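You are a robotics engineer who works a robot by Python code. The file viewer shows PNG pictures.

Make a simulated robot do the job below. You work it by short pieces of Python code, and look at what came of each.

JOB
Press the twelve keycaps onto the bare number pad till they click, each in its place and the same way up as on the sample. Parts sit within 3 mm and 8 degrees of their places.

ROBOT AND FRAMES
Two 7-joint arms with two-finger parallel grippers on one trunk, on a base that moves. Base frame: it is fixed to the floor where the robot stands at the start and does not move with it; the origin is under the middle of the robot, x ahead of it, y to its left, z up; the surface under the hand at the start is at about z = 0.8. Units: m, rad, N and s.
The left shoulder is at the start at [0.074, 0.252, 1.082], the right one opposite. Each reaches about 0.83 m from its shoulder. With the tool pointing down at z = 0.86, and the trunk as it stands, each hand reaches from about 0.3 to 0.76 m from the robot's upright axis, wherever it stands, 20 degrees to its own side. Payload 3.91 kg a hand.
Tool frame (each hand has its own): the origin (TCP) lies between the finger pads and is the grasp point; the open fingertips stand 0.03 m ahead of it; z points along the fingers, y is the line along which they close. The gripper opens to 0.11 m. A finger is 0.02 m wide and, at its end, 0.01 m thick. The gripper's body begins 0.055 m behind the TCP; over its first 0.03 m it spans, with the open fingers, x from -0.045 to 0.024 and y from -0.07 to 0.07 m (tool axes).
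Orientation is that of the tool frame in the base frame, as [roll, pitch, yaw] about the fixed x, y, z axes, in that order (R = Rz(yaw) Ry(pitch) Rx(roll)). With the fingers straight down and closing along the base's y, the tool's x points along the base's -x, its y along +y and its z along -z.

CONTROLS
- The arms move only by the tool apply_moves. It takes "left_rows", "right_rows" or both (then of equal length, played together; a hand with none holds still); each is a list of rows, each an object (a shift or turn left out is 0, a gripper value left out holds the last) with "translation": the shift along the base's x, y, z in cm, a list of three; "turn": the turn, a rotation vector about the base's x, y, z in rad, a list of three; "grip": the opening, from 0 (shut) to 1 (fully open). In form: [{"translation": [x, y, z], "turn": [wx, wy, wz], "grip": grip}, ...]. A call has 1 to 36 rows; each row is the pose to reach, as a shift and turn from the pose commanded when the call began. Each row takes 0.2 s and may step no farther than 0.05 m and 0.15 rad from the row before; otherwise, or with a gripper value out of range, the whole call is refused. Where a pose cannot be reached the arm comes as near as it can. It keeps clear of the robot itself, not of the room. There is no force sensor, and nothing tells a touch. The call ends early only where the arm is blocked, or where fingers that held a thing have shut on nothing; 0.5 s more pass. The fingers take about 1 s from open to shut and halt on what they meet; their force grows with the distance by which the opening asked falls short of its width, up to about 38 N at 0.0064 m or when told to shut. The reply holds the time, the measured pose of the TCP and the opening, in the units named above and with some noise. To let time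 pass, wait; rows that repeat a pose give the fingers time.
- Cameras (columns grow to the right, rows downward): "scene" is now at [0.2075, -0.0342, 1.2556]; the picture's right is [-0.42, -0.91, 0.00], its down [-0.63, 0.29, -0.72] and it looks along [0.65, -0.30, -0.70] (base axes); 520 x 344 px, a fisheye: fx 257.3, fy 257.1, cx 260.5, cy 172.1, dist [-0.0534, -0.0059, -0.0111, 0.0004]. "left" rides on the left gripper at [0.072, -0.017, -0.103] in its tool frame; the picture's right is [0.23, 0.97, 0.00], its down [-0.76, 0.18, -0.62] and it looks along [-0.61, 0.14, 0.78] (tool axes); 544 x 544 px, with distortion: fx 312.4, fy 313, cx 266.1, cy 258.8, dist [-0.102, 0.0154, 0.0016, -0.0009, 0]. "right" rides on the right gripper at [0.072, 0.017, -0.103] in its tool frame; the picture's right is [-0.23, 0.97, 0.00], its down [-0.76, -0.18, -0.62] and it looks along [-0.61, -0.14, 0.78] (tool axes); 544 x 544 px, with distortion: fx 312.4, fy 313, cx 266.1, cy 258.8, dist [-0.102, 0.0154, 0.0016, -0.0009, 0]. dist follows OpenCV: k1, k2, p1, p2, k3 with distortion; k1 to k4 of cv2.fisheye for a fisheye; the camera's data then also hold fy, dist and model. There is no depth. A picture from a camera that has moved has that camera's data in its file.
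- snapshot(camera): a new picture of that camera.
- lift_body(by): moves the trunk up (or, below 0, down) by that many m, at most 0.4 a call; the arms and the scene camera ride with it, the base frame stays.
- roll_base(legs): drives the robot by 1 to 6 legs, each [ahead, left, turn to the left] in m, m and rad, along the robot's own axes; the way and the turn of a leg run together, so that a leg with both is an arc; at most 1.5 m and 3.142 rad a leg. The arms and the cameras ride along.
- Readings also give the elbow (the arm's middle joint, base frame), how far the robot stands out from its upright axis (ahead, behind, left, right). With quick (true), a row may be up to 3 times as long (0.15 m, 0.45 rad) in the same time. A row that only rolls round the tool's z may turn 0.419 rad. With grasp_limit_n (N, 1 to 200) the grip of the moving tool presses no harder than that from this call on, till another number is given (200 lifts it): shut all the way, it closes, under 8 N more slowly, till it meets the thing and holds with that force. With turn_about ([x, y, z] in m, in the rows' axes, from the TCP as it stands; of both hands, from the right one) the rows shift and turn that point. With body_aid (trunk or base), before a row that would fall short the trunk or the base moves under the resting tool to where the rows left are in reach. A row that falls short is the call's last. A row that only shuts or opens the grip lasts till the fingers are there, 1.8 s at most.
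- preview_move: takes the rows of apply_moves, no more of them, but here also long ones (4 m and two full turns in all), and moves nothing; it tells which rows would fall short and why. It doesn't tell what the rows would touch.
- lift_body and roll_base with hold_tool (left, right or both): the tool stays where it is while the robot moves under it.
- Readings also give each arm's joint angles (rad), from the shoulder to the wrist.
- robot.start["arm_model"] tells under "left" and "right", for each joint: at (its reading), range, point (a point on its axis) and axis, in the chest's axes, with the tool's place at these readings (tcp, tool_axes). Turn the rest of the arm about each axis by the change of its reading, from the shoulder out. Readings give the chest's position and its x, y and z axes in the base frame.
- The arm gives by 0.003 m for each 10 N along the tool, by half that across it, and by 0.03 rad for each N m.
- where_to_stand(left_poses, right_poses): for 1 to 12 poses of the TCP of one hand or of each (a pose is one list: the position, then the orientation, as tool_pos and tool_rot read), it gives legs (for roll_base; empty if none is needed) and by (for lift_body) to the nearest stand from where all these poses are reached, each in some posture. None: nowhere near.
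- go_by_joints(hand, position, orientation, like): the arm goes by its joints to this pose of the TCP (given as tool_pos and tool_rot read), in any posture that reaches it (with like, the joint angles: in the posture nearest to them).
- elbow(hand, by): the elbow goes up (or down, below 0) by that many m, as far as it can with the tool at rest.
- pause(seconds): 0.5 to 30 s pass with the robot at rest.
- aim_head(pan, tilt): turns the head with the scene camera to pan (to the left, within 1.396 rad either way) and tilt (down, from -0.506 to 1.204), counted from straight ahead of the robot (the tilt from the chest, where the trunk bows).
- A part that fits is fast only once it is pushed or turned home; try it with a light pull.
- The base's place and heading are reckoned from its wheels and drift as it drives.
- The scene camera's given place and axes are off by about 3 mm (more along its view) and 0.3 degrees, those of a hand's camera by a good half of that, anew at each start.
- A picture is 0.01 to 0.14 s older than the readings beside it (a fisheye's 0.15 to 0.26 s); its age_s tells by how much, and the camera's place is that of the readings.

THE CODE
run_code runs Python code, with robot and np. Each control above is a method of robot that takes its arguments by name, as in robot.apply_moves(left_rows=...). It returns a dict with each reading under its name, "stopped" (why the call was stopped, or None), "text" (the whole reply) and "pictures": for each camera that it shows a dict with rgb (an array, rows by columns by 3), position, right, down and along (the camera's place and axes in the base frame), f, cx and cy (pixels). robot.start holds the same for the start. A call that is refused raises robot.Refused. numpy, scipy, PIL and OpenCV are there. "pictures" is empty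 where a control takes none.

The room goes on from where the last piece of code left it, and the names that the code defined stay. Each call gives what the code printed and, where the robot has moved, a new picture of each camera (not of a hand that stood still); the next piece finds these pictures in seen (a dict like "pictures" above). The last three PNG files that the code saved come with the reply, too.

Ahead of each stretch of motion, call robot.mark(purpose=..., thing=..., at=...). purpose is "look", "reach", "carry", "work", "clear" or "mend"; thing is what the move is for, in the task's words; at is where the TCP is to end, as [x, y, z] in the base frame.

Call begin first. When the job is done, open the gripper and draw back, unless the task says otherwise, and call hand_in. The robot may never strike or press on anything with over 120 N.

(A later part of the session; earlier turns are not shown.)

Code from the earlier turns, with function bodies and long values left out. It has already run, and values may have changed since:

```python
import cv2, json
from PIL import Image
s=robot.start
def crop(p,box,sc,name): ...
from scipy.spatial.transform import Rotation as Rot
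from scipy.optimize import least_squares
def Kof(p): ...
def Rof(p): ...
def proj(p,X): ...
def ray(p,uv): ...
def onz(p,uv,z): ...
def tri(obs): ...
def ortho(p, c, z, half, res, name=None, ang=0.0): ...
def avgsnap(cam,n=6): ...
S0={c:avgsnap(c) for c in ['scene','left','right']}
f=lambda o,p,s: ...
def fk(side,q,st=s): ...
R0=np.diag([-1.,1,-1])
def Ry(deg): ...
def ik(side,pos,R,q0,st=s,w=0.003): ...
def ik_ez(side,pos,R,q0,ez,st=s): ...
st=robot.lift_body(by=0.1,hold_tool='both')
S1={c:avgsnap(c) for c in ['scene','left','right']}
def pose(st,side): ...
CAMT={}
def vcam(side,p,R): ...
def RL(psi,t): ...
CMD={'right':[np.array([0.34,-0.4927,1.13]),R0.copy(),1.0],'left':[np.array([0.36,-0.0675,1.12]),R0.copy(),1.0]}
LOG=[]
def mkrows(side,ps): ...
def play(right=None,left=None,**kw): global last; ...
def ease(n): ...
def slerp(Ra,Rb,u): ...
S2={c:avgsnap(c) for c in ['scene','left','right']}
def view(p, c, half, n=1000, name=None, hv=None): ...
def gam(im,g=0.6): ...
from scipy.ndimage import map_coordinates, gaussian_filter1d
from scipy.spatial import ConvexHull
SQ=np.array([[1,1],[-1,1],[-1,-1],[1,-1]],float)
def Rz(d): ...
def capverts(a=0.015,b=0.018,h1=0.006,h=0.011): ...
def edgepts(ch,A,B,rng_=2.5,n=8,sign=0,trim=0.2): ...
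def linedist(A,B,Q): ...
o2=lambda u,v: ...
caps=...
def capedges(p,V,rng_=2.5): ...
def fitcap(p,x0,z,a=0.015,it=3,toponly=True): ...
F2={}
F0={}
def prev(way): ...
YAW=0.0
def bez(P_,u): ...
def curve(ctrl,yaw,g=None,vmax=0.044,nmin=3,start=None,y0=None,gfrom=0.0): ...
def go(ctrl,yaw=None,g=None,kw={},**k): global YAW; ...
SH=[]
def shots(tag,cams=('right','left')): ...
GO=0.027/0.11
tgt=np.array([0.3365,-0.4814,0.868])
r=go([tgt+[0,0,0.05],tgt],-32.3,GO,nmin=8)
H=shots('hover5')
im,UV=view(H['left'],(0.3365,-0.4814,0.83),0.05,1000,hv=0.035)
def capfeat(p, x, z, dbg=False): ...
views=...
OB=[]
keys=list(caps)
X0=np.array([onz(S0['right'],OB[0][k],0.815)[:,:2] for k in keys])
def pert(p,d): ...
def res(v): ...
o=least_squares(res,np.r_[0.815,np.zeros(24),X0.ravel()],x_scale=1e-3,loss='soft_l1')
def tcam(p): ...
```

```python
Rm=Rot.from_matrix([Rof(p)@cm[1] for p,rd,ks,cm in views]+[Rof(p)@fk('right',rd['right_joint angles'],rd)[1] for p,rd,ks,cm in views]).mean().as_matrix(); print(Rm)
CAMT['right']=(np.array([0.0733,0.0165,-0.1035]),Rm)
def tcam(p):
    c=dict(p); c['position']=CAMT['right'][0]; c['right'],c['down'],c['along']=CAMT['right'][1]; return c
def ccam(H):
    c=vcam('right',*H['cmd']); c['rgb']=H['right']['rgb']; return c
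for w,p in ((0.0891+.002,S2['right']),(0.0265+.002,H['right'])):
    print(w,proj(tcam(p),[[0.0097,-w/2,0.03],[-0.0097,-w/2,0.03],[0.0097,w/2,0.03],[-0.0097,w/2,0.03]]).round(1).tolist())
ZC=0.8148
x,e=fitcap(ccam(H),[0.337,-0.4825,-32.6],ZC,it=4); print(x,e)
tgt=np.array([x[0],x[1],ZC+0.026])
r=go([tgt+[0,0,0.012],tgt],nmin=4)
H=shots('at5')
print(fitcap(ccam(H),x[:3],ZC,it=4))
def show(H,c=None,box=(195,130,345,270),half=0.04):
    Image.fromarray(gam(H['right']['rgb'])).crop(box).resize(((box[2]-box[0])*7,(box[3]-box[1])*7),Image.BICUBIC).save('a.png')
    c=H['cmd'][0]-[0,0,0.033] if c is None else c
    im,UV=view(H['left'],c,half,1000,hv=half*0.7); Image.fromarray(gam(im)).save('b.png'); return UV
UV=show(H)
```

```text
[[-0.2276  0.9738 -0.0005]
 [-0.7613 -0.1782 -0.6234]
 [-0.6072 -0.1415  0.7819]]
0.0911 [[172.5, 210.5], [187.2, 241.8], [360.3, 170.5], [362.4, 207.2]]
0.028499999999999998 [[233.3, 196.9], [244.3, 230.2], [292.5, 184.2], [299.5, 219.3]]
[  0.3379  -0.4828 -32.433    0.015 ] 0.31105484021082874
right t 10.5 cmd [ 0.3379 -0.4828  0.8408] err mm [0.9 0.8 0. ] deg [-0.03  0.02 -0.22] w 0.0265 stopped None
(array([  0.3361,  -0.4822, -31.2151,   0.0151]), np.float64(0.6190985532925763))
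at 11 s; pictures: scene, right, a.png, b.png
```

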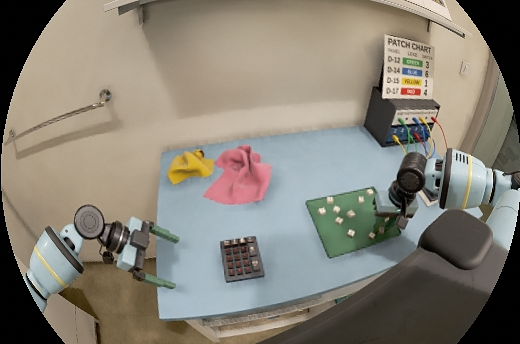

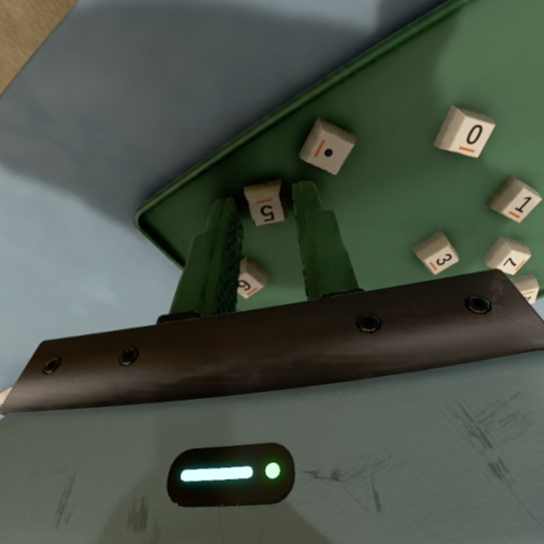

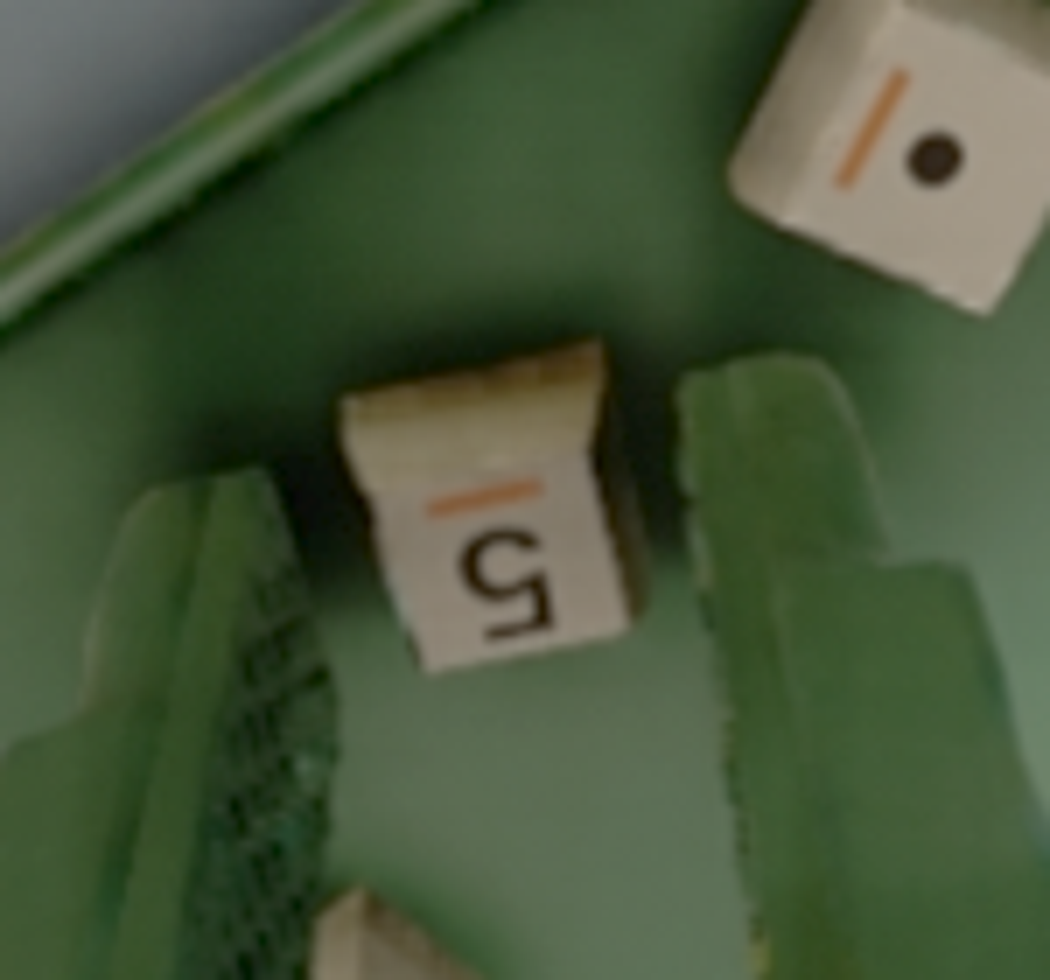

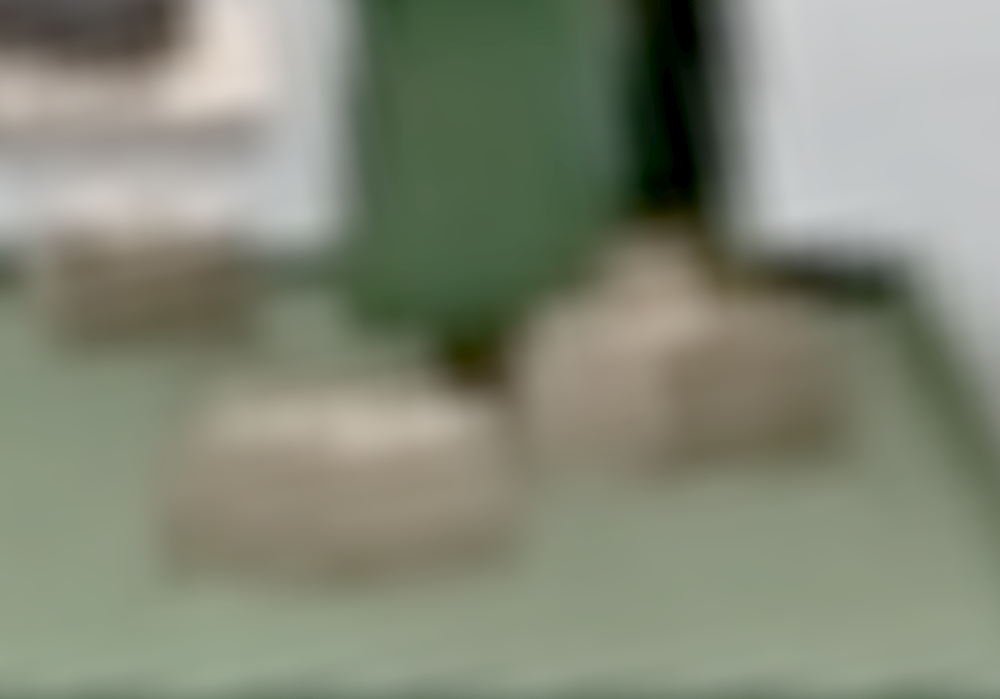

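```python
XM={k:np.c_[o.x[25:].reshape(12,2,2)[i],[o.x[0]]*2] for i,k in enumerate(keys)}
Hh=SH[-2]; ch=ccam(Hh); ca=ccam(H)
ks=['5','.','0','1','3','7']; X=[];U=[]
for k in ks:
    xh,e1=fitcap(ch,F2[k][0][:3]+[0.002,0,0],ZC,it=4); xa,e2=fitcap(ca,xh[:3]-[0.001,0,0],ZC,it=4)
    A=onz(ch,capfeat(ch,xh,ZC),ZC); u=capfeat(ca,xa,ZC); X+=list(A); U+=list(u)
    print(k,xh,xa,round(e1,2),round(e2,2),((onz(ca,u,ZC)-A)*1000).round(2).tolist())
X=np.array(X);U=np.array(U)
oo=least_squares(lambda d:np.r_[((proj(pert(ca,d),X)-U)/0.2).ravel(),d[3:]/0.003],np.zeros(6),x_scale=1e-3,loss='soft_l1'); print(oo.x*1000,np.std(oo.fun))
for h in (Hh,H): print(h['cmd'][0],fk('right',h['read']['right_joint angles'],h['read'])[0],h['read']['right_tool_pos'],h['right']['position'],h['right']['along'],ccam(h)['position'],ccam(h)['along'])
def overlay(p,Vs,box,sc=7,name='a.png',edges=None,pts=None):
    im=np.array(Image.fromarray(gam(p['rgb'])).crop(box).resize(((box[2]-box[0])*sc,(box[3]-box[1])*sc),Image.BICUBIC))
    for V in Vs:
        uv=((proj(p,V)+0.5-box[:2])*sc).round().astype(int)
        for l in range(len(V)//4):
            for i in range(4): cv2.line(im,tuple(map(int,uv[4*l+i])),tuple(map(int,uv[4*l+(i+1)%4])),[(0,255,255),(255,255,0),(255,0,255)][l%3],1,cv2.LINE_AA)
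    if pts is not None:
        for q in ((proj(p,pts)+0.5-box[:2])*sc).round().astype(int): cv2.drawMarker(im,tuple(map(int,q)),(0,255,0),cv2.MARKER_CROSS,12,1)
    if name: Image.fromarray(im).save(name)
    return im
xa,e=fitcap(ca,[0.3361,-0.4822,-32],ZC,it=4); xb,e=fitcap(ca,[0.336,-0.444,21],ZC,it=4)
_=overlay(ca,[capverts()@Rz(x_[2]).T+[x_[0],x_[1],ZC] for x_ in (xa,xb)],(215,105,365,245),8)
```

```text
5 [  0.3379  -0.4828 -32.3265   0.015 ] [  0.3361  -0.4822 -31.1816   0.0151] 0.3 0.62 [[-1.44, 0.54, 0.0], [-1.61, 0.4, 0.0]]
. [ 0.3376 -0.4442 20.845   0.015 ] [ 0.336  -0.4436 20.8119  0.015 ] 0.25 0.42 [[-1.38, 0.38, 0.0], [-1.4, 0.49, 0.0]]
0 [  0.3745  -0.3955 125.051    0.0148] [  0.3731  -0.3949 123.5255   0.015 ] 0.17 0.19 [[-1.12, 0.73, 0.0], [-1.11, 0.81, 0.0]]
1 [  0.4252  -0.3901 112.6287   0.0151] [  0.4243  -0.3894 112.3497   0.0152] 0.28 0.39 [[-0.97, 0.64, 0.0], [-0.85, 0.58, 0.0]]
3 [ 0.4275 -0.4368 89.3934  0.0148] [ 0.4265 -0.4363 89.8137  0.0148] 0.31 0.2 [[-0.98, 0.43, 0.0], [-0.98, 0.43, 0.0]]
7 [   0.4607   -0.4062 -150.4753    0.015 ] [   0.4597   -0.4057 -151.5288    0.0151] 0.1 0.39 [[-0.98, 0.69, 0.0], [-0.53, 0.65, 0.0]]
[ 1.64   -0.3443 -0.5786 -2.1546  0.0964  0.903 ] 0.8059304553236608
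[ 0.3365 -0.4814  0.868 ] [ 0.3347 -0.4811  0.8679] [0.3362, -0.4798, 0.8689] [ 0.2827 -0.4274  0.9727] [ 0.4349 -0.4459 -0.7823] [ 0.2834 -0.4283  0.9715] [ 0.4376 -0.4441 -0.7819]
[ 0.3379 -0.4828  0.8408] [ 0.3377 -0.4826  0.84  ] [0.3388, -0.482, 0.8408] [ 0.2854 -0.429   0.9439] [ 0.4348 -0.4454 -0.7826] [ 0.2847 -0.4297  0.9443] [ 0.4376 -0.4441 -0.7819]
at 11 s; pictures: a.png
```

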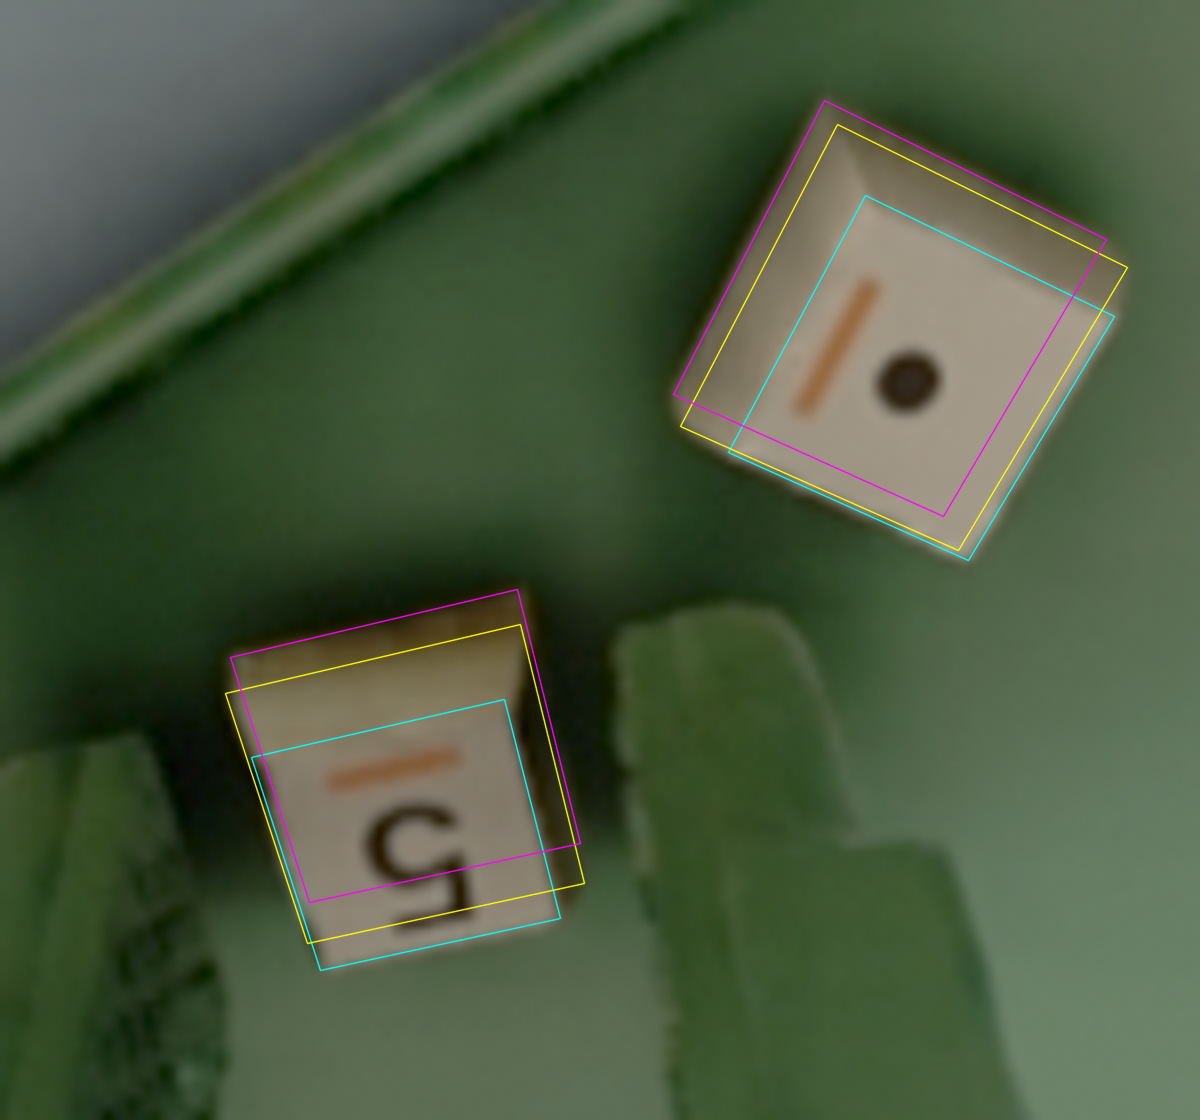

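```python
def grip(g,**kw): return play(right=[(CMD['right'][0],CMD['right'][1],g)],**kw)
r=grip(0.0,grasp_limit_n=14)
H=shots('grip5'); UV=show(H)
ca=ccam(H); xa,e=fitcap(ca,[0.3361,-0.4822,-32],ZC,it=4); print(xa,e)
_=overlay(ca,[capverts()@Rz(xa[2]).T+[xa[0],xa[1],ZC]],(215,155,315,255),10,'c.png')
```

```text
right t 12.1 cmd [ 0.3379 -0.4828  0.8408] err mm [0.5 0.9 2.6] deg [-0.23 -0.19 -0.28] w 0.0145 stopped None
[  0.3346  -0.4811 -38.8164   0.0145] 1.1407384574225314
at 12 s; pictures: scene, right, a.png, b.png, c.png
```

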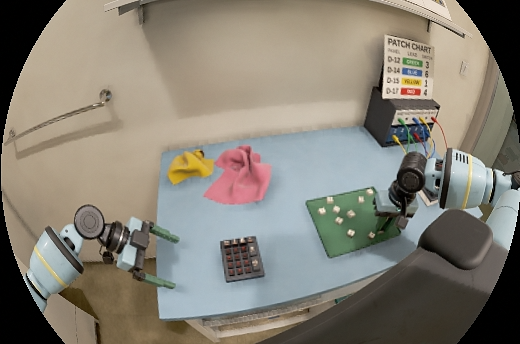

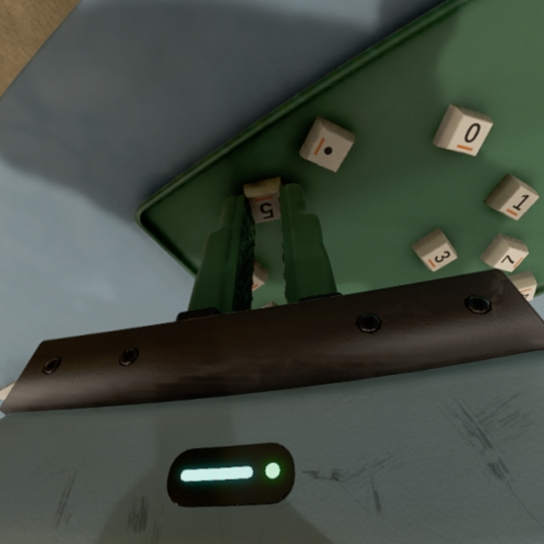

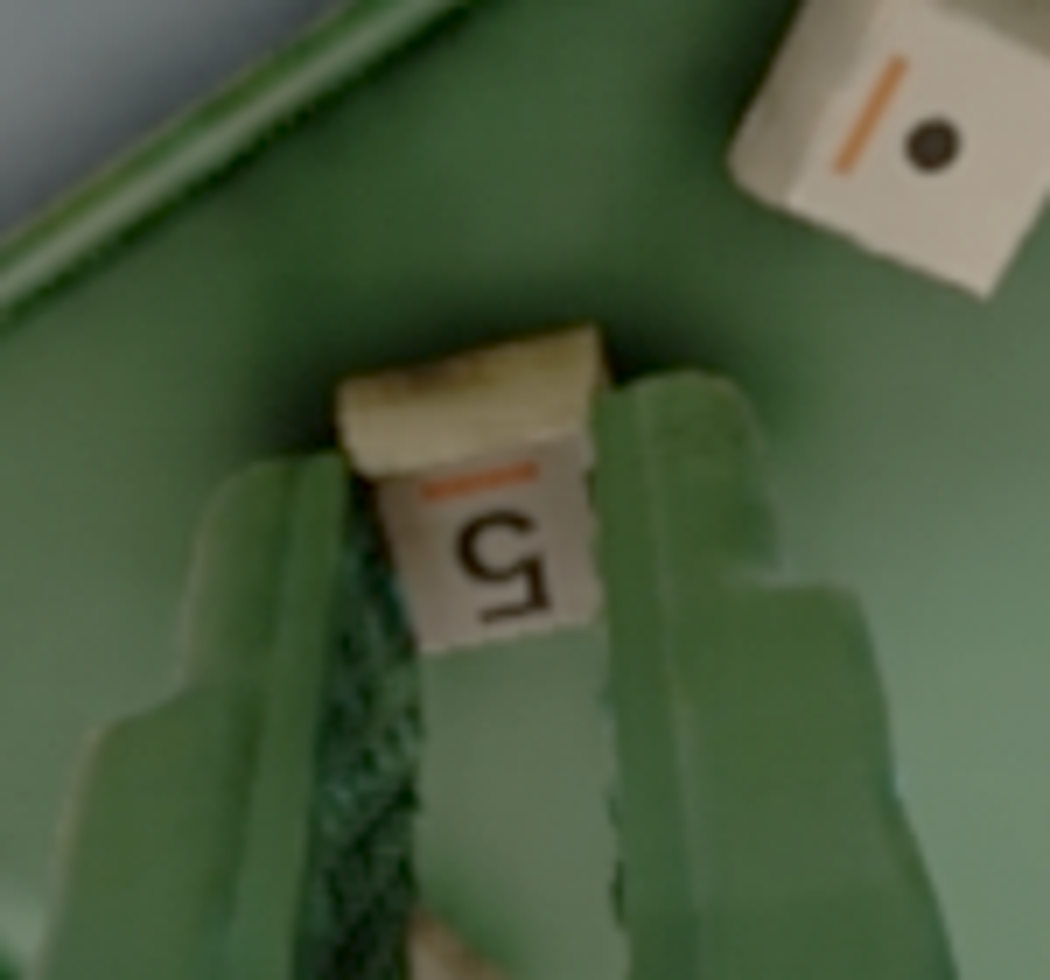

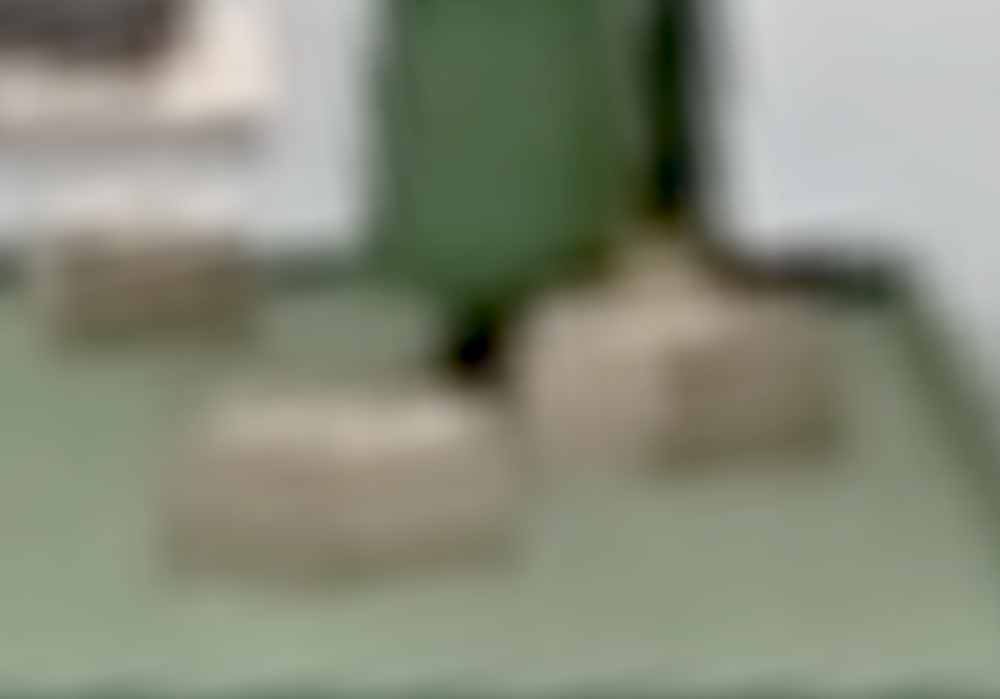

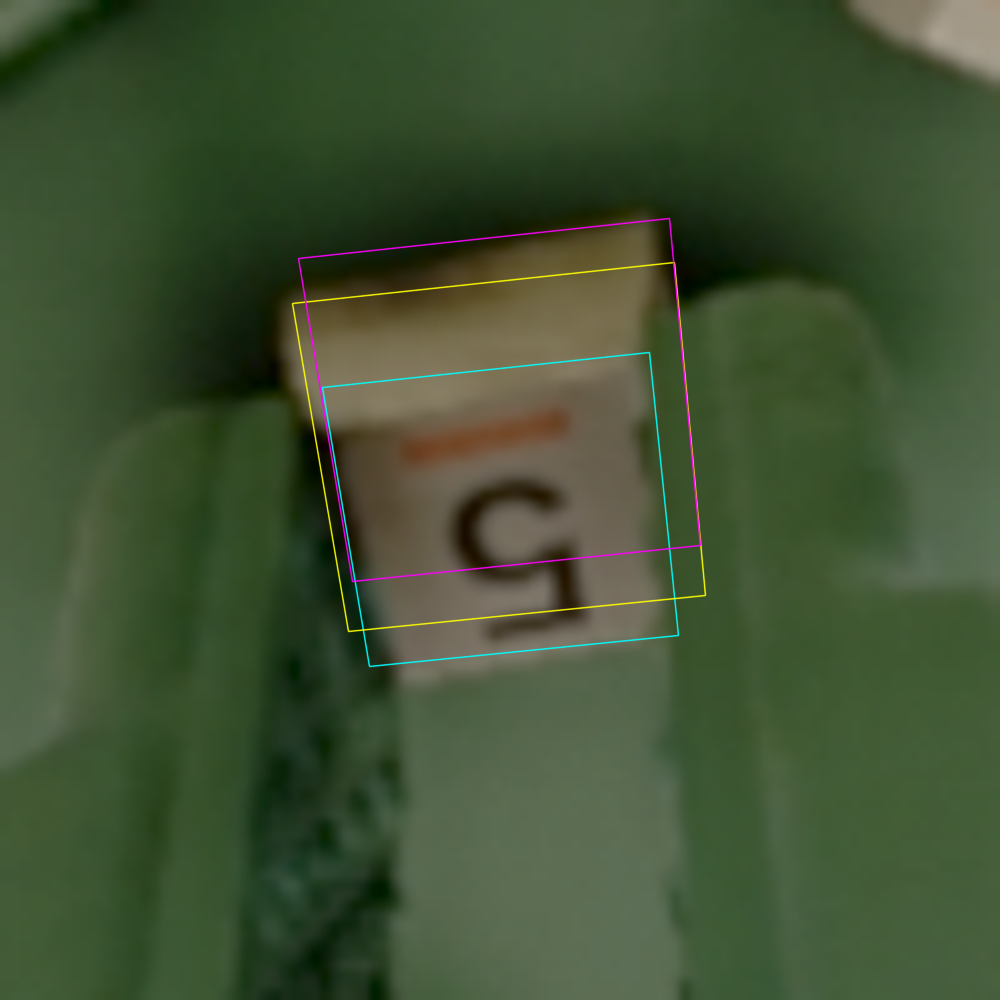

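```python
def relpnp(Ha,Hb,ks,z=None):
    z=ZC if z is None else z
    ch=ccam(Ha); ca=ccam(Hb); X=[];U=[]
    for k in ks:
        xh,e1=fitcap(ch,F2[k][0][:3]+[0.001,0,0],z,it=4); xa,e2=fitcap(ca,xh[:3],z,it=5)
        X+=list(onz(ch,capfeat(ch,xh,z),z)); U+=list(capfeat(ca,xa,z))
    X=np.array(X);U=np.array(U)
    oo=least_squares(lambda d:np.r_[((proj(pert(ca,d),X)-U)/0.2).ravel(),d[3:]/0.003],np.zeros(6),x_scale=1e-3,loss='soft_l1')
    d=oo.x; tip=Hb['cmd'][0]-[0,0,0.03]
    return d*1000,(d[:3]+np.cross(d[3:],tip-ca['position']))*1000,np.std(oo.fun)
print(relpnp(SH[-2],SH[-1],['.','0','1','3','7']))
for h in SH[-2:]: print(fk('right',h['read']['right_joint angles'],h['read'])[0],h['read']['right_tool_pos'],h['right']['position'])
def fingers(p,R,w,h=0.02):
    return [np.r_[np.c_[SQ*[0.01,0.005]+[0,sg*(w/2+0.005)],np.full(4,0.03)]]@R.T+p for sg in (-1,1)]
ims=[]
for h in SH[-3:]:
    pf=fk('right',h['read']['right_joint angles'],h['read'])[0]
    u=proj(h['left'],[0.3365,-0.482,0.822]).astype(int)
    Vs=fingers(pf,h['cmd'][1],h['read']['right_gripper_width'])+[capverts()@Rz(x_[2]).T+[x_[0],x_[1],ZC] for x_ in ([0.3365,-0.482,-32],[0.3365,-0.4436,21],[0.3735,-0.395,124])]
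    ims.append(overlay(h['left'],Vs,(u[0]-14,u[1]-18,u[0]+16,u[1]+16),18,None)[::-1,::-1])
Image.fromarray(np.hstack(ims)).save('a.png')
```

```text
(array([-0.3455,  0.1034,  2.1529, -3.2251, -1.7642,  1.2946]), array([-0.0412, -0.2584,  2.418 ]), np.float64(0.5810456592732692))
[ 0.3377 -0.4826  0.84  ] [0.3388, -0.482, 0.8408] [ 0.2854 -0.429   0.9439]
[ 0.3386 -0.4826  0.8437] [0.3384, -0.4819, 0.8434] [ 0.2862 -0.4291  0.9466]
at 12 s; pictures: a.png
```

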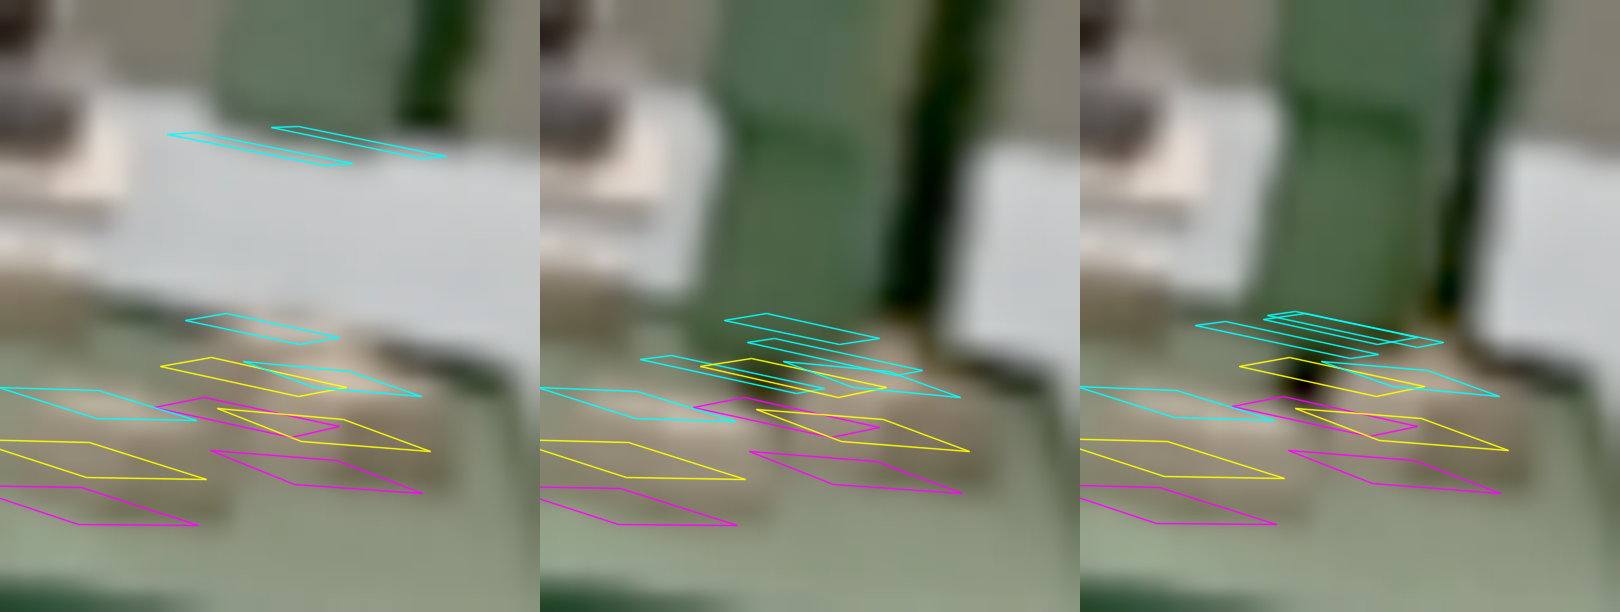

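```python
robot.mark(purpose='carry',thing='keycap 5',at=[0.436,-0.103,0.86])
r=go([CMD['right'][0]+[0,0,0.008]],nmin=4)
H=shots('lift5'); UV=show(H)
```

```text
right t 13.2 cmd [ 0.3379 -0.4828  0.8488] err mm [0.6 1.1 0.2] deg [-0.09 -0.08 -0.11] w 0.0 stopped stopped in row 4 (right hand): the held thing left the tool; the commanded pose is now the measured one
time_s: 13.2
left_tool_pos: [0.4689, 0.061, 0.8721]
left_tool_rot: [-3.137, 0.783, 1.231]
left_gripper_width: 0.1098
left_joint angles: [1.374, 0.576, -1.274, 1.532, 1.824, -1.155, -1.194]
left_elbow: [0.3006, 0.4072, 1.035]
right_tool_pos: [0.3385, -0.4817, 0.849]
right_tool_rot: [-3.141, 0.002, 2.576]
right_gripper_width: 0.0
right_joint angles: [0.173, 1.534, -0.25, 1.998, 1.339, -1.182, 1.04]
right_elbow: [0.0758, -0.5824, 1.1623]
right joints allow a turn about the tool's z of: [2.443, -4.014]
trunk travel left (down, up): [-0.445, 0.069]
robot x, y, heading: [-0.0019, -0.0031, 0.002]
stands out: [0.573, 0.28, 0.485, 0.65]
chest position: [0.0301, -0.0006, 1.1943]
chest axes: [[0.9316, 0.0, -0.3635], [0.0, 1.0, -0.0001], [0.3635, 0.0001, 0.9316]]
head pan, tilt: [-0.431, 0.77]
stopped in row 4 (right hand): the held thing left the tool; the commanded pose is now the measured one
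at 13 s; pictures: scene, right, a.png, b.png
```

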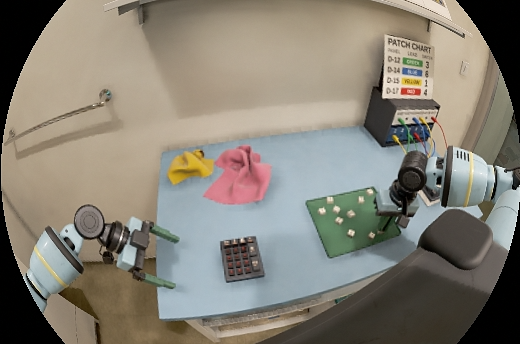

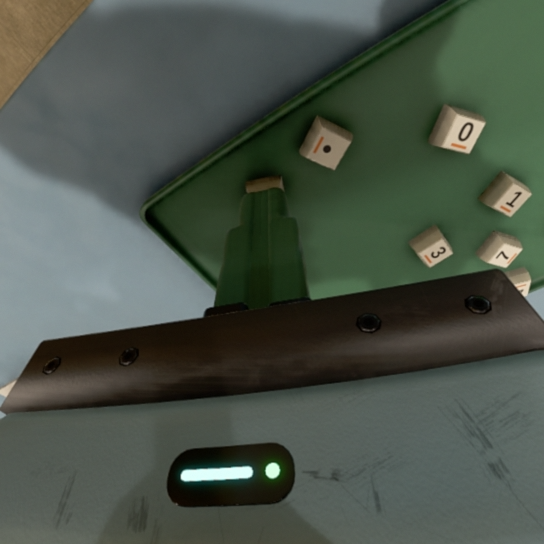

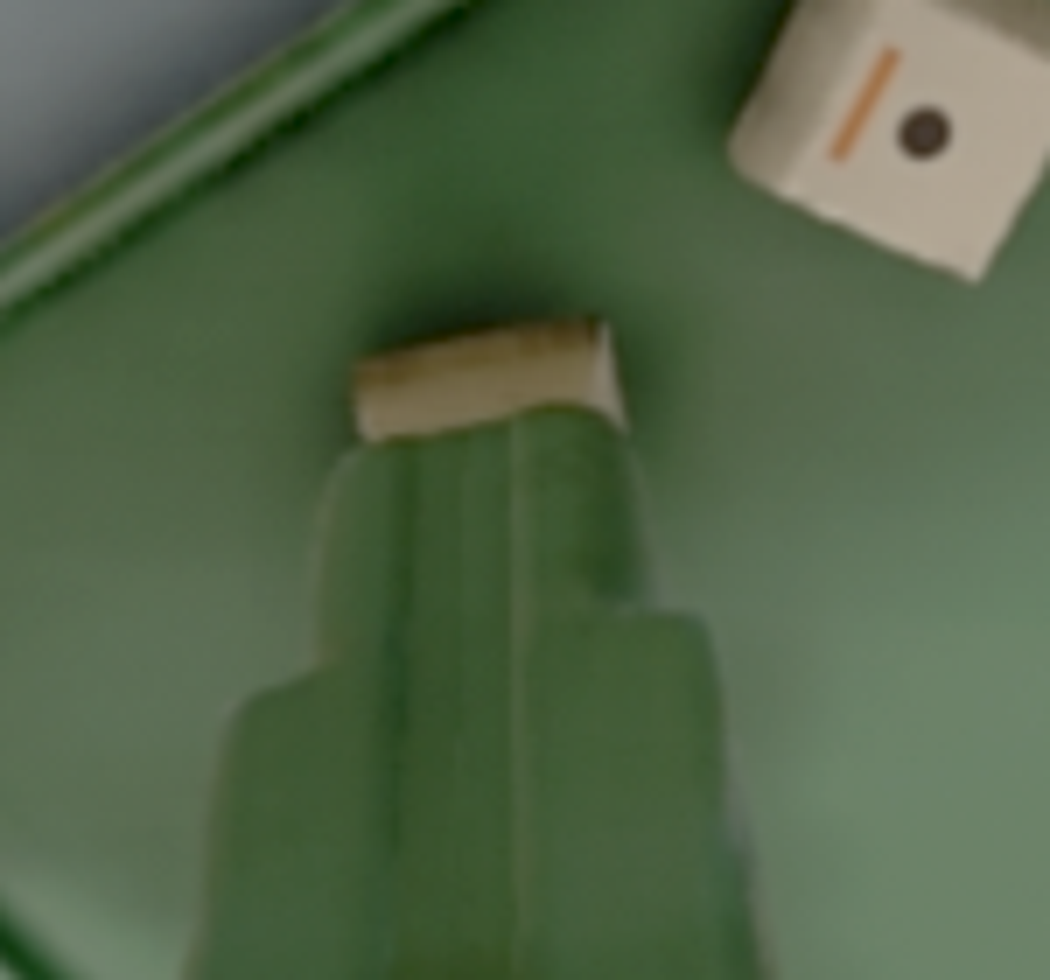

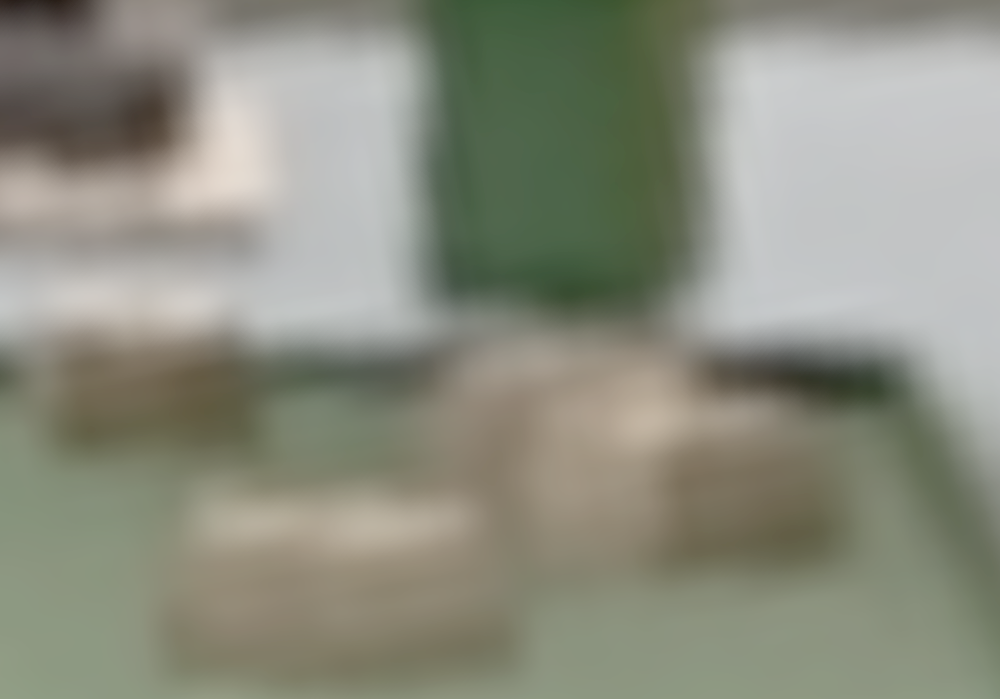

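```python
CMD['right'][0]=np.array([0.3383,-0.4823,0.8488]); CMD['right'][1]=pose(last,'right')[1]
tgt=np.array([0.3366,-0.4822,ZC+0.03-0.0080])
robot.mark(purpose='mend',thing='keycap 5',at=list(tgt))
pa=CMD['right'][0].copy()
r=play(right=[(pa,CMD['right'][1],GO)]+curve([tgt+[0,0,0.006],tgt],YAW,nmin=3))
H=shots('at5b'); UV=show(H)
print(fitcap(ccam(H),[0.3361,-0.4822,-32],ZC,it=4)); print(relpnp(SH[1],H,['.','0','1','3','7']))
```

```text
right t 14.7 cmd [ 0.3366 -0.4822  0.8368] err mm [ 1.4 -0.2  0.4] deg [-0.09 -0.08 -0.11] w 0.027 stopped None
(array([  0.3366,  -0.4819, -31.9703,   0.015 ]), np.float64(0.5120156750778204))
(array([-1.1299, -0.8874,  0.323 ,  2.1859,  0.4601,  2.1965]), array([-1.0747, -0.4789,  0.1824]), np.float64(1.7941276674144946))
at 15 s; pictures: scene, right, a.png, b.png
```

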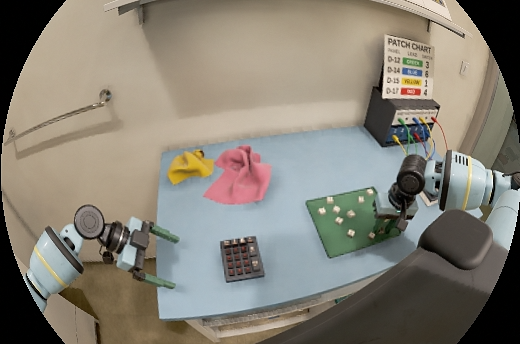

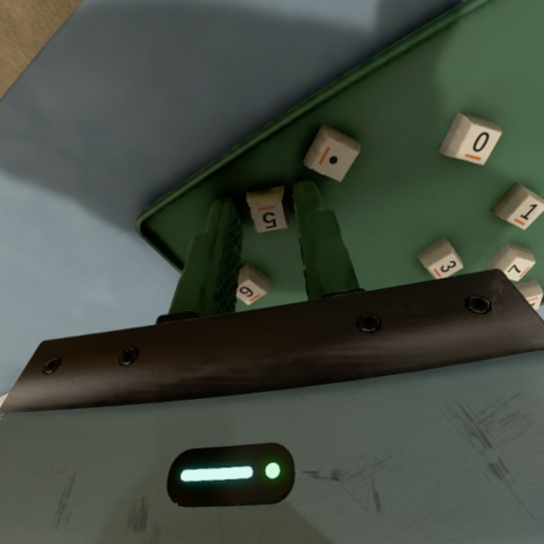

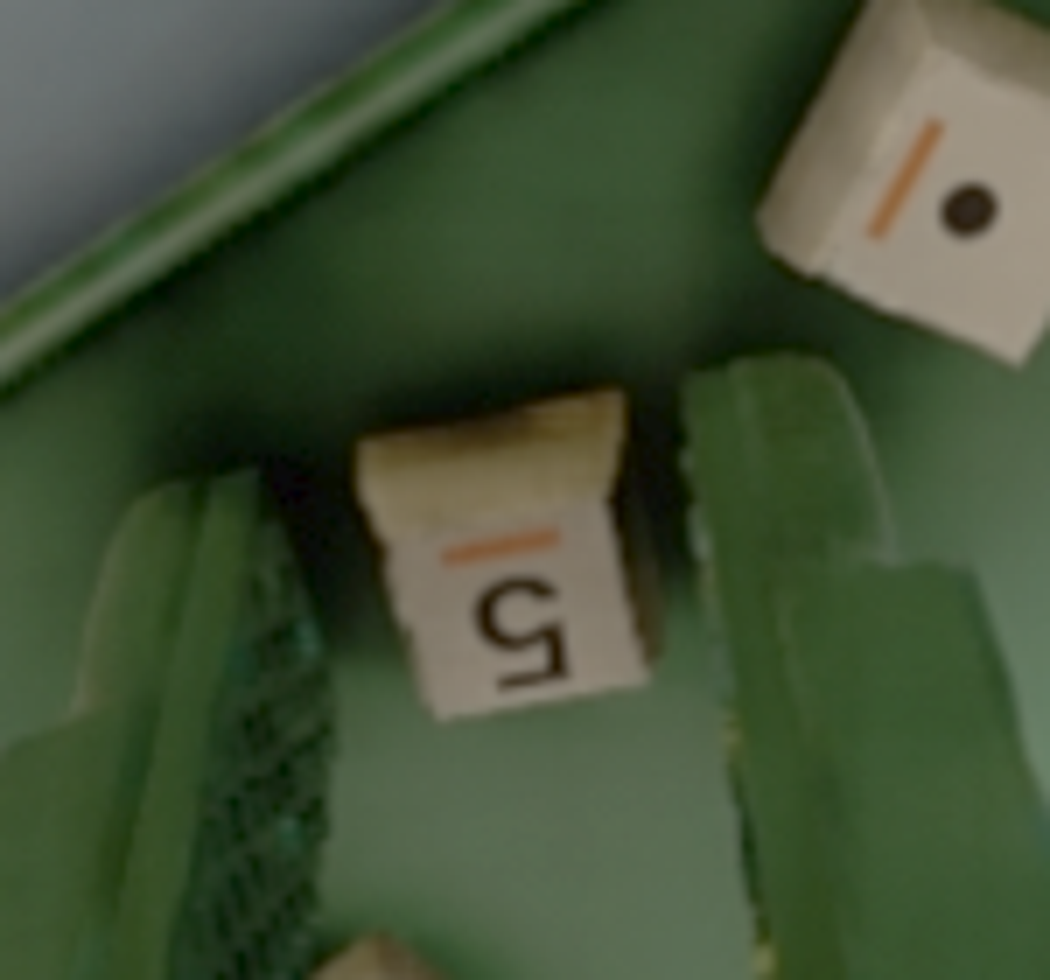

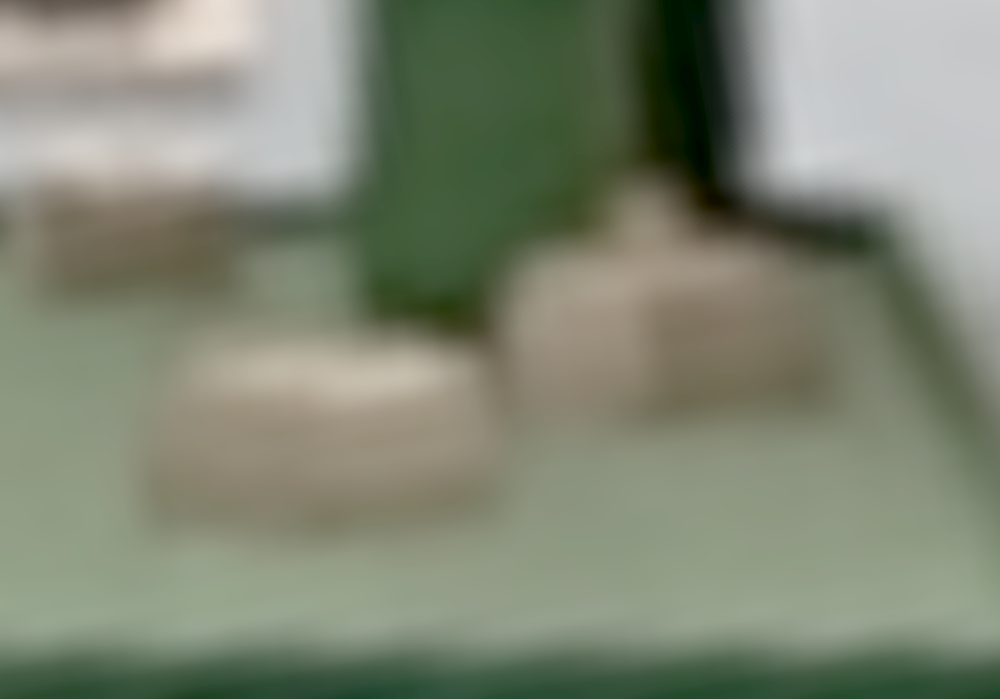

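```python
r=grip(0.0,grasp_limit_n=7)
H=shots('grip5b'); UV=show(H); print(relpnp(SH[-2],H,['.','0','3','7']))
```

```text
right t 15.6 cmd [ 0.3366 -0.4822  0.8368] err mm [ 1.2 -0.1  0.2] deg [-0.09 -0.08 -0.11] w 0.0172 stopped None
(array([-0.0775, -0.0957, -0.2107,  1.0818, -0.4202,  0.7709]), array([ 0.0196,  0.0897, -0.2458]), np.float64(0.35574466703204766))
at 16 s; pictures: scene, right, a.png, b.png
```

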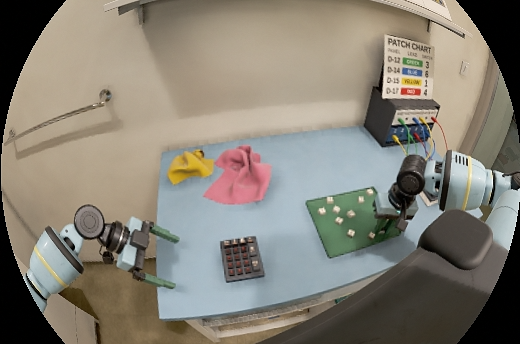

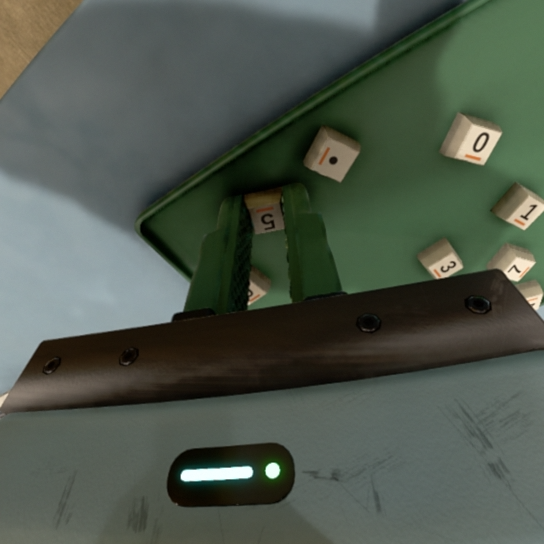

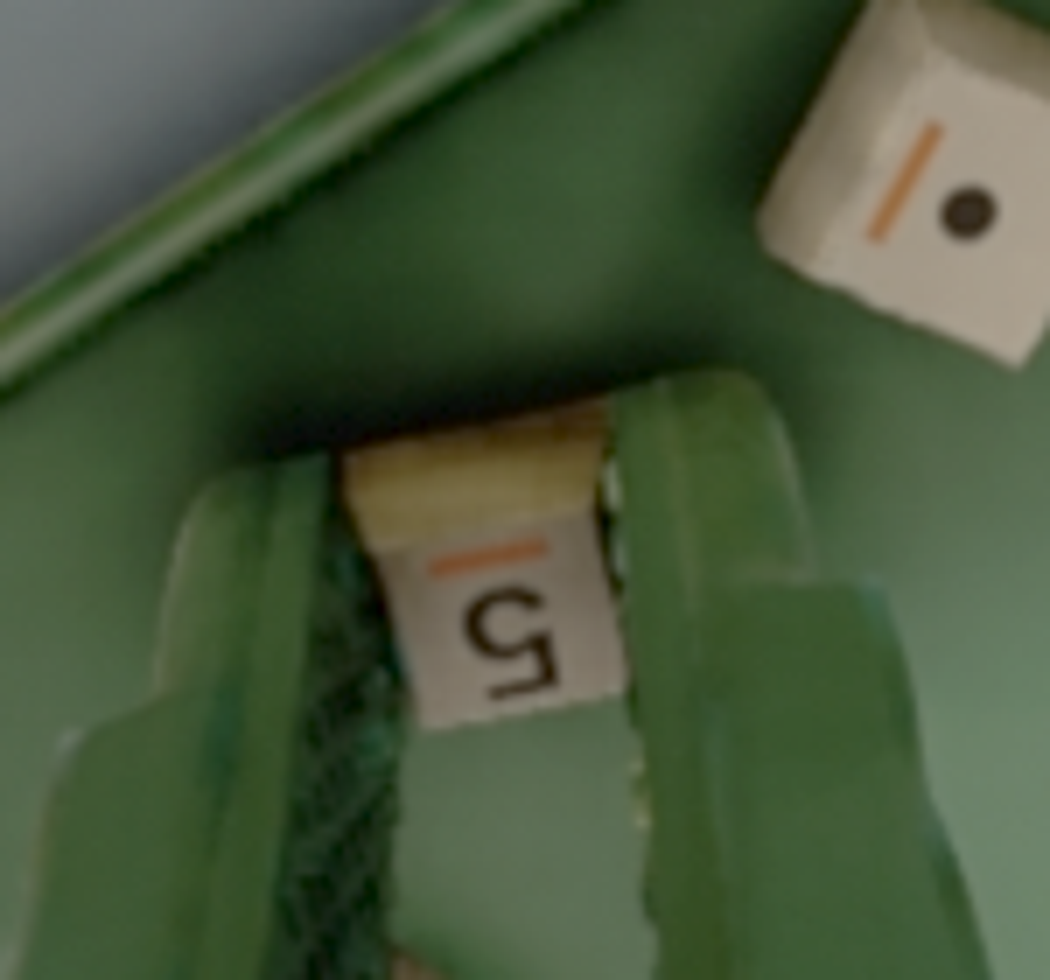

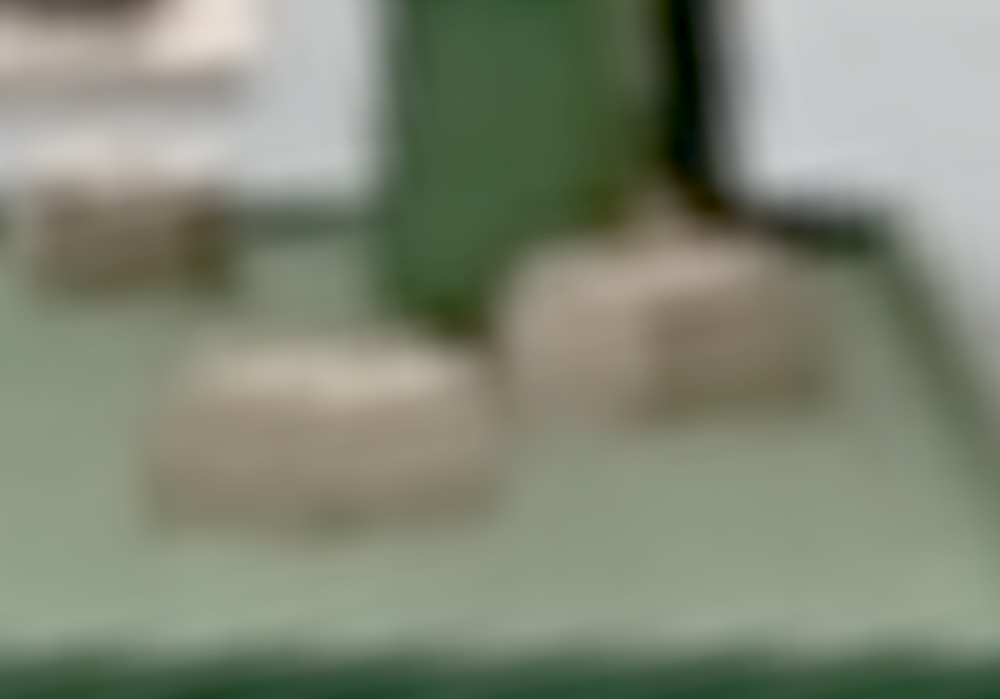

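```python
LAY=[['7','8','9'],['4','5','6'],['1','2','3'],['0','00','.']]
SLOT={k:(r_,c_) for r_,row in enumerate(LAY) for c_,k in enumerate(row)}
def slotxy(pad,r_,c_,pitch=None):
    pitch=PITCH if pitch is None else pitch
    return np.array([pad[0],pad[1],0])+Rz(pad[3])@[(1.5-r_)*pitch,(1-c_)*pitch,0]+[0,0,pad[2]]
PITCH=0.019
def redblob(p,uv,rad):
    rgb=p['rgb'].astype(float); red=np.clip(rgb[...,0]-1.35*np.maximum(rgb[...,1],rgb[...,2])-8,0,None)
    yy,xx=np.mgrid[:red.shape[0],:red.shape[1]]
    for _ in range(5):
        w=red*(np.hypot(xx-uv[0],yy-uv[1])<rad)
        if w.sum()==0: return None,0
        uv=np.array([(w*xx).sum(),(w*yy).sum()])/w.sum()
    return uv,(w>0.25*w.max()).sum()
pad=np.array([0.4288,-0.1016,0.82,-13.3])
ob=[]
for p in (S0['left'],S1['left']):
    ob.append([redblob(p,proj(p,slotxy(pad,*SLOT[k])),5)[0] for k in SLOT])
    oo=least_squares(lambda v:(proj(p,[slotxy(v,*SLOT[k]) for k in SLOT])-ob[-1]).ravel(),pad,x_scale=[1e-3,1e-3,1e-3,1]); print(oo.x,np.std(oo.fun))
im,UV=view(S2['left'],(0.435,-0.10,0.825),0.075,1400,hv=0.04)
side={'7':(504,397),'4':(696,398),'1':(888,399),'0':(1080,399),'8':(522,353),'5':(701,353),'2':(882,354),'00':(1061,354),'9':(540,313),'6':(706,314),'3':(875,315),'.':(1043,316)}
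su=np.array([UV[side[k][1],side[k][0]] for k in SLOT])
oo=least_squares(lambda v:(proj(S2['left'],[slotxy(v,*SLOT[k]) for k in SLOT])-su).ravel(),pad,x_scale=[1e-3,1e-3,1e-3,1]); print('side',oo.x,np.std(oo.fun))
oo=least_squares(lambda v:np.r_[(proj(S2['left'],[slotxy(v,*SLOT[k],v[4]) for k in SLOT])-su).ravel(),np.concatenate([(proj(p,[slotxy(v,*SLOT[k],v[4])-[0,0,0.0015] for k in SLOT])-b).ravel() for p,b in zip((S0['left'],S1['left']),ob)])],np.r_[pad,0.019],x_scale=[1e-3,1e-3,1e-3,1,1e-4]); print('all',oo.x,np.std(oo.fun))
```

```text
[  0.426   -0.1014   0.8287 -13.2106] 0.14923811766098913
[  0.4264  -0.1035   0.8287 -13.2331] 0.12000912133534694
side [  0.4261  -0.0951   0.8278 -13.4986] 0.10921219722840926
all [  0.426   -0.1021   0.8267 -13.2729   0.0192] 1.0611807570112182
at 16 s; pictures: none, as the robot has not moved
```

```python
pad=np.array([0.4262,-0.1024,0.826,-13.25])
tgt=slotxy(pad,*SLOT['5']); tgt[2]=0.885
robot.mark(purpose='carry',thing='keycap 5',at=[float(tgt[0]),float(tgt[1]),0.855])
pa=CMD['right'][0].copy()
r=go([pa+[0,0,0.06],pa+[0,0,0.09],tgt+[0,0,0.04],tgt],-13.25,nmin=14); print(r['text'])
H=shots('over5'); UV=show(H,(0.43,-0.102,0.835),box=(190,100,350,260),half=0.06)
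```

```text
right t 19.9 cmd [ 0.4354 -0.1046  0.885 ] err mm [ -7.8 -24.5  15.4] deg [ 0.02 -0.06 -1.39] w 0.0001 stopped stopped in row 19 (right hand): the held thing left the tool; the commanded pose is now the measured one
time_s: 19.9
left_tool_pos: [0.4689, 0.061, 0.872]
left_tool_rot: [-3.137, 0.783, 1.231]
left_gripper_width: 0.1098
left_joint angles: [1.375, 0.576, -1.272, 1.534, 1.822, -1.155, -1.192]
left_elbow: [0.3025, 0.4088, 1.0376]
right_tool_pos: [0.4276, -0.1291, 0.9004]
right_tool_rot: [3.141, 0.001, 2.886]
right_gripper_width: 0.0001
right_joint angles: [1.381, 0.567, -1.189, 1.951, 1.148, -1.785, 1.503]
right_elbow: [0.3031, -0.4067, 1.0378]
right joints allow a turn about the tool's z of: [1.571, -4.538]
trunk travel left (down, up): [-0.445, 0.069]
robot x, y, heading: [-0.0019, -0.0031, 0.002]
stands out: [0.573, 0.28, 0.486, 0.479]
chest position: [0.0313, 0.0005, 1.1934]
chest axes: [[0.9311, 0.0, -0.3648], [0.0, 1.0, -0.0001], [0.3648, 0.0001, 0.9311]]
head pan, tilt: [-0.431, 0.77]
stopped in row 19 (right hand): the held thing left the tool; the commanded pose is now the measured one
time_s: 19.9
left_tool_pos: [0.4689, 0.061, 0.872]
left_tool_rot: [-3.137, 0.783, 1.231]
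left_gripper_width: 0.1098
left_joint angles: [1.375, 0.576, -1.272, 1.534, 1.822, -1.155, -1.192]
left_elbow: [0.3025, 0.4088, 1.0376]
right_tool_pos: [0.4276, -0.1291, 0.9004]
right_tool_rot: [3.141, 0.001, 2.886]
right_gripper_width: 0.0001
right_joint angles: [1.381, 0.567, -1.189, 1.951, 1.148, -1.785, 1.503]
right_elbow: [0.3031, -0.4067, 1.0378]
right joints allow a turn about the tool's z of: [1.571, -4.538]
trunk travel left (down, up): [-0.445, 0.069]
robot x, y, heading: [-0.0019, -0.0031, 0.002]
stands out: [0.573, 0.28, 0.486, 0.479]
chest position: [0.0313, 0.0005, 1.1934]
chest axes: [[0.9311, 0.0, -0.3648], [0.0, 1.0, -0.0001], [0.3648, 0.0001, 0.9311]]
head pan, tilt: [-0.431, 0.77]
stopped in row 19 (right hand): the held thing left the tool; the commanded pose is now the measured one
at 20 s; pictures: scene, right, a.png, b.png
```

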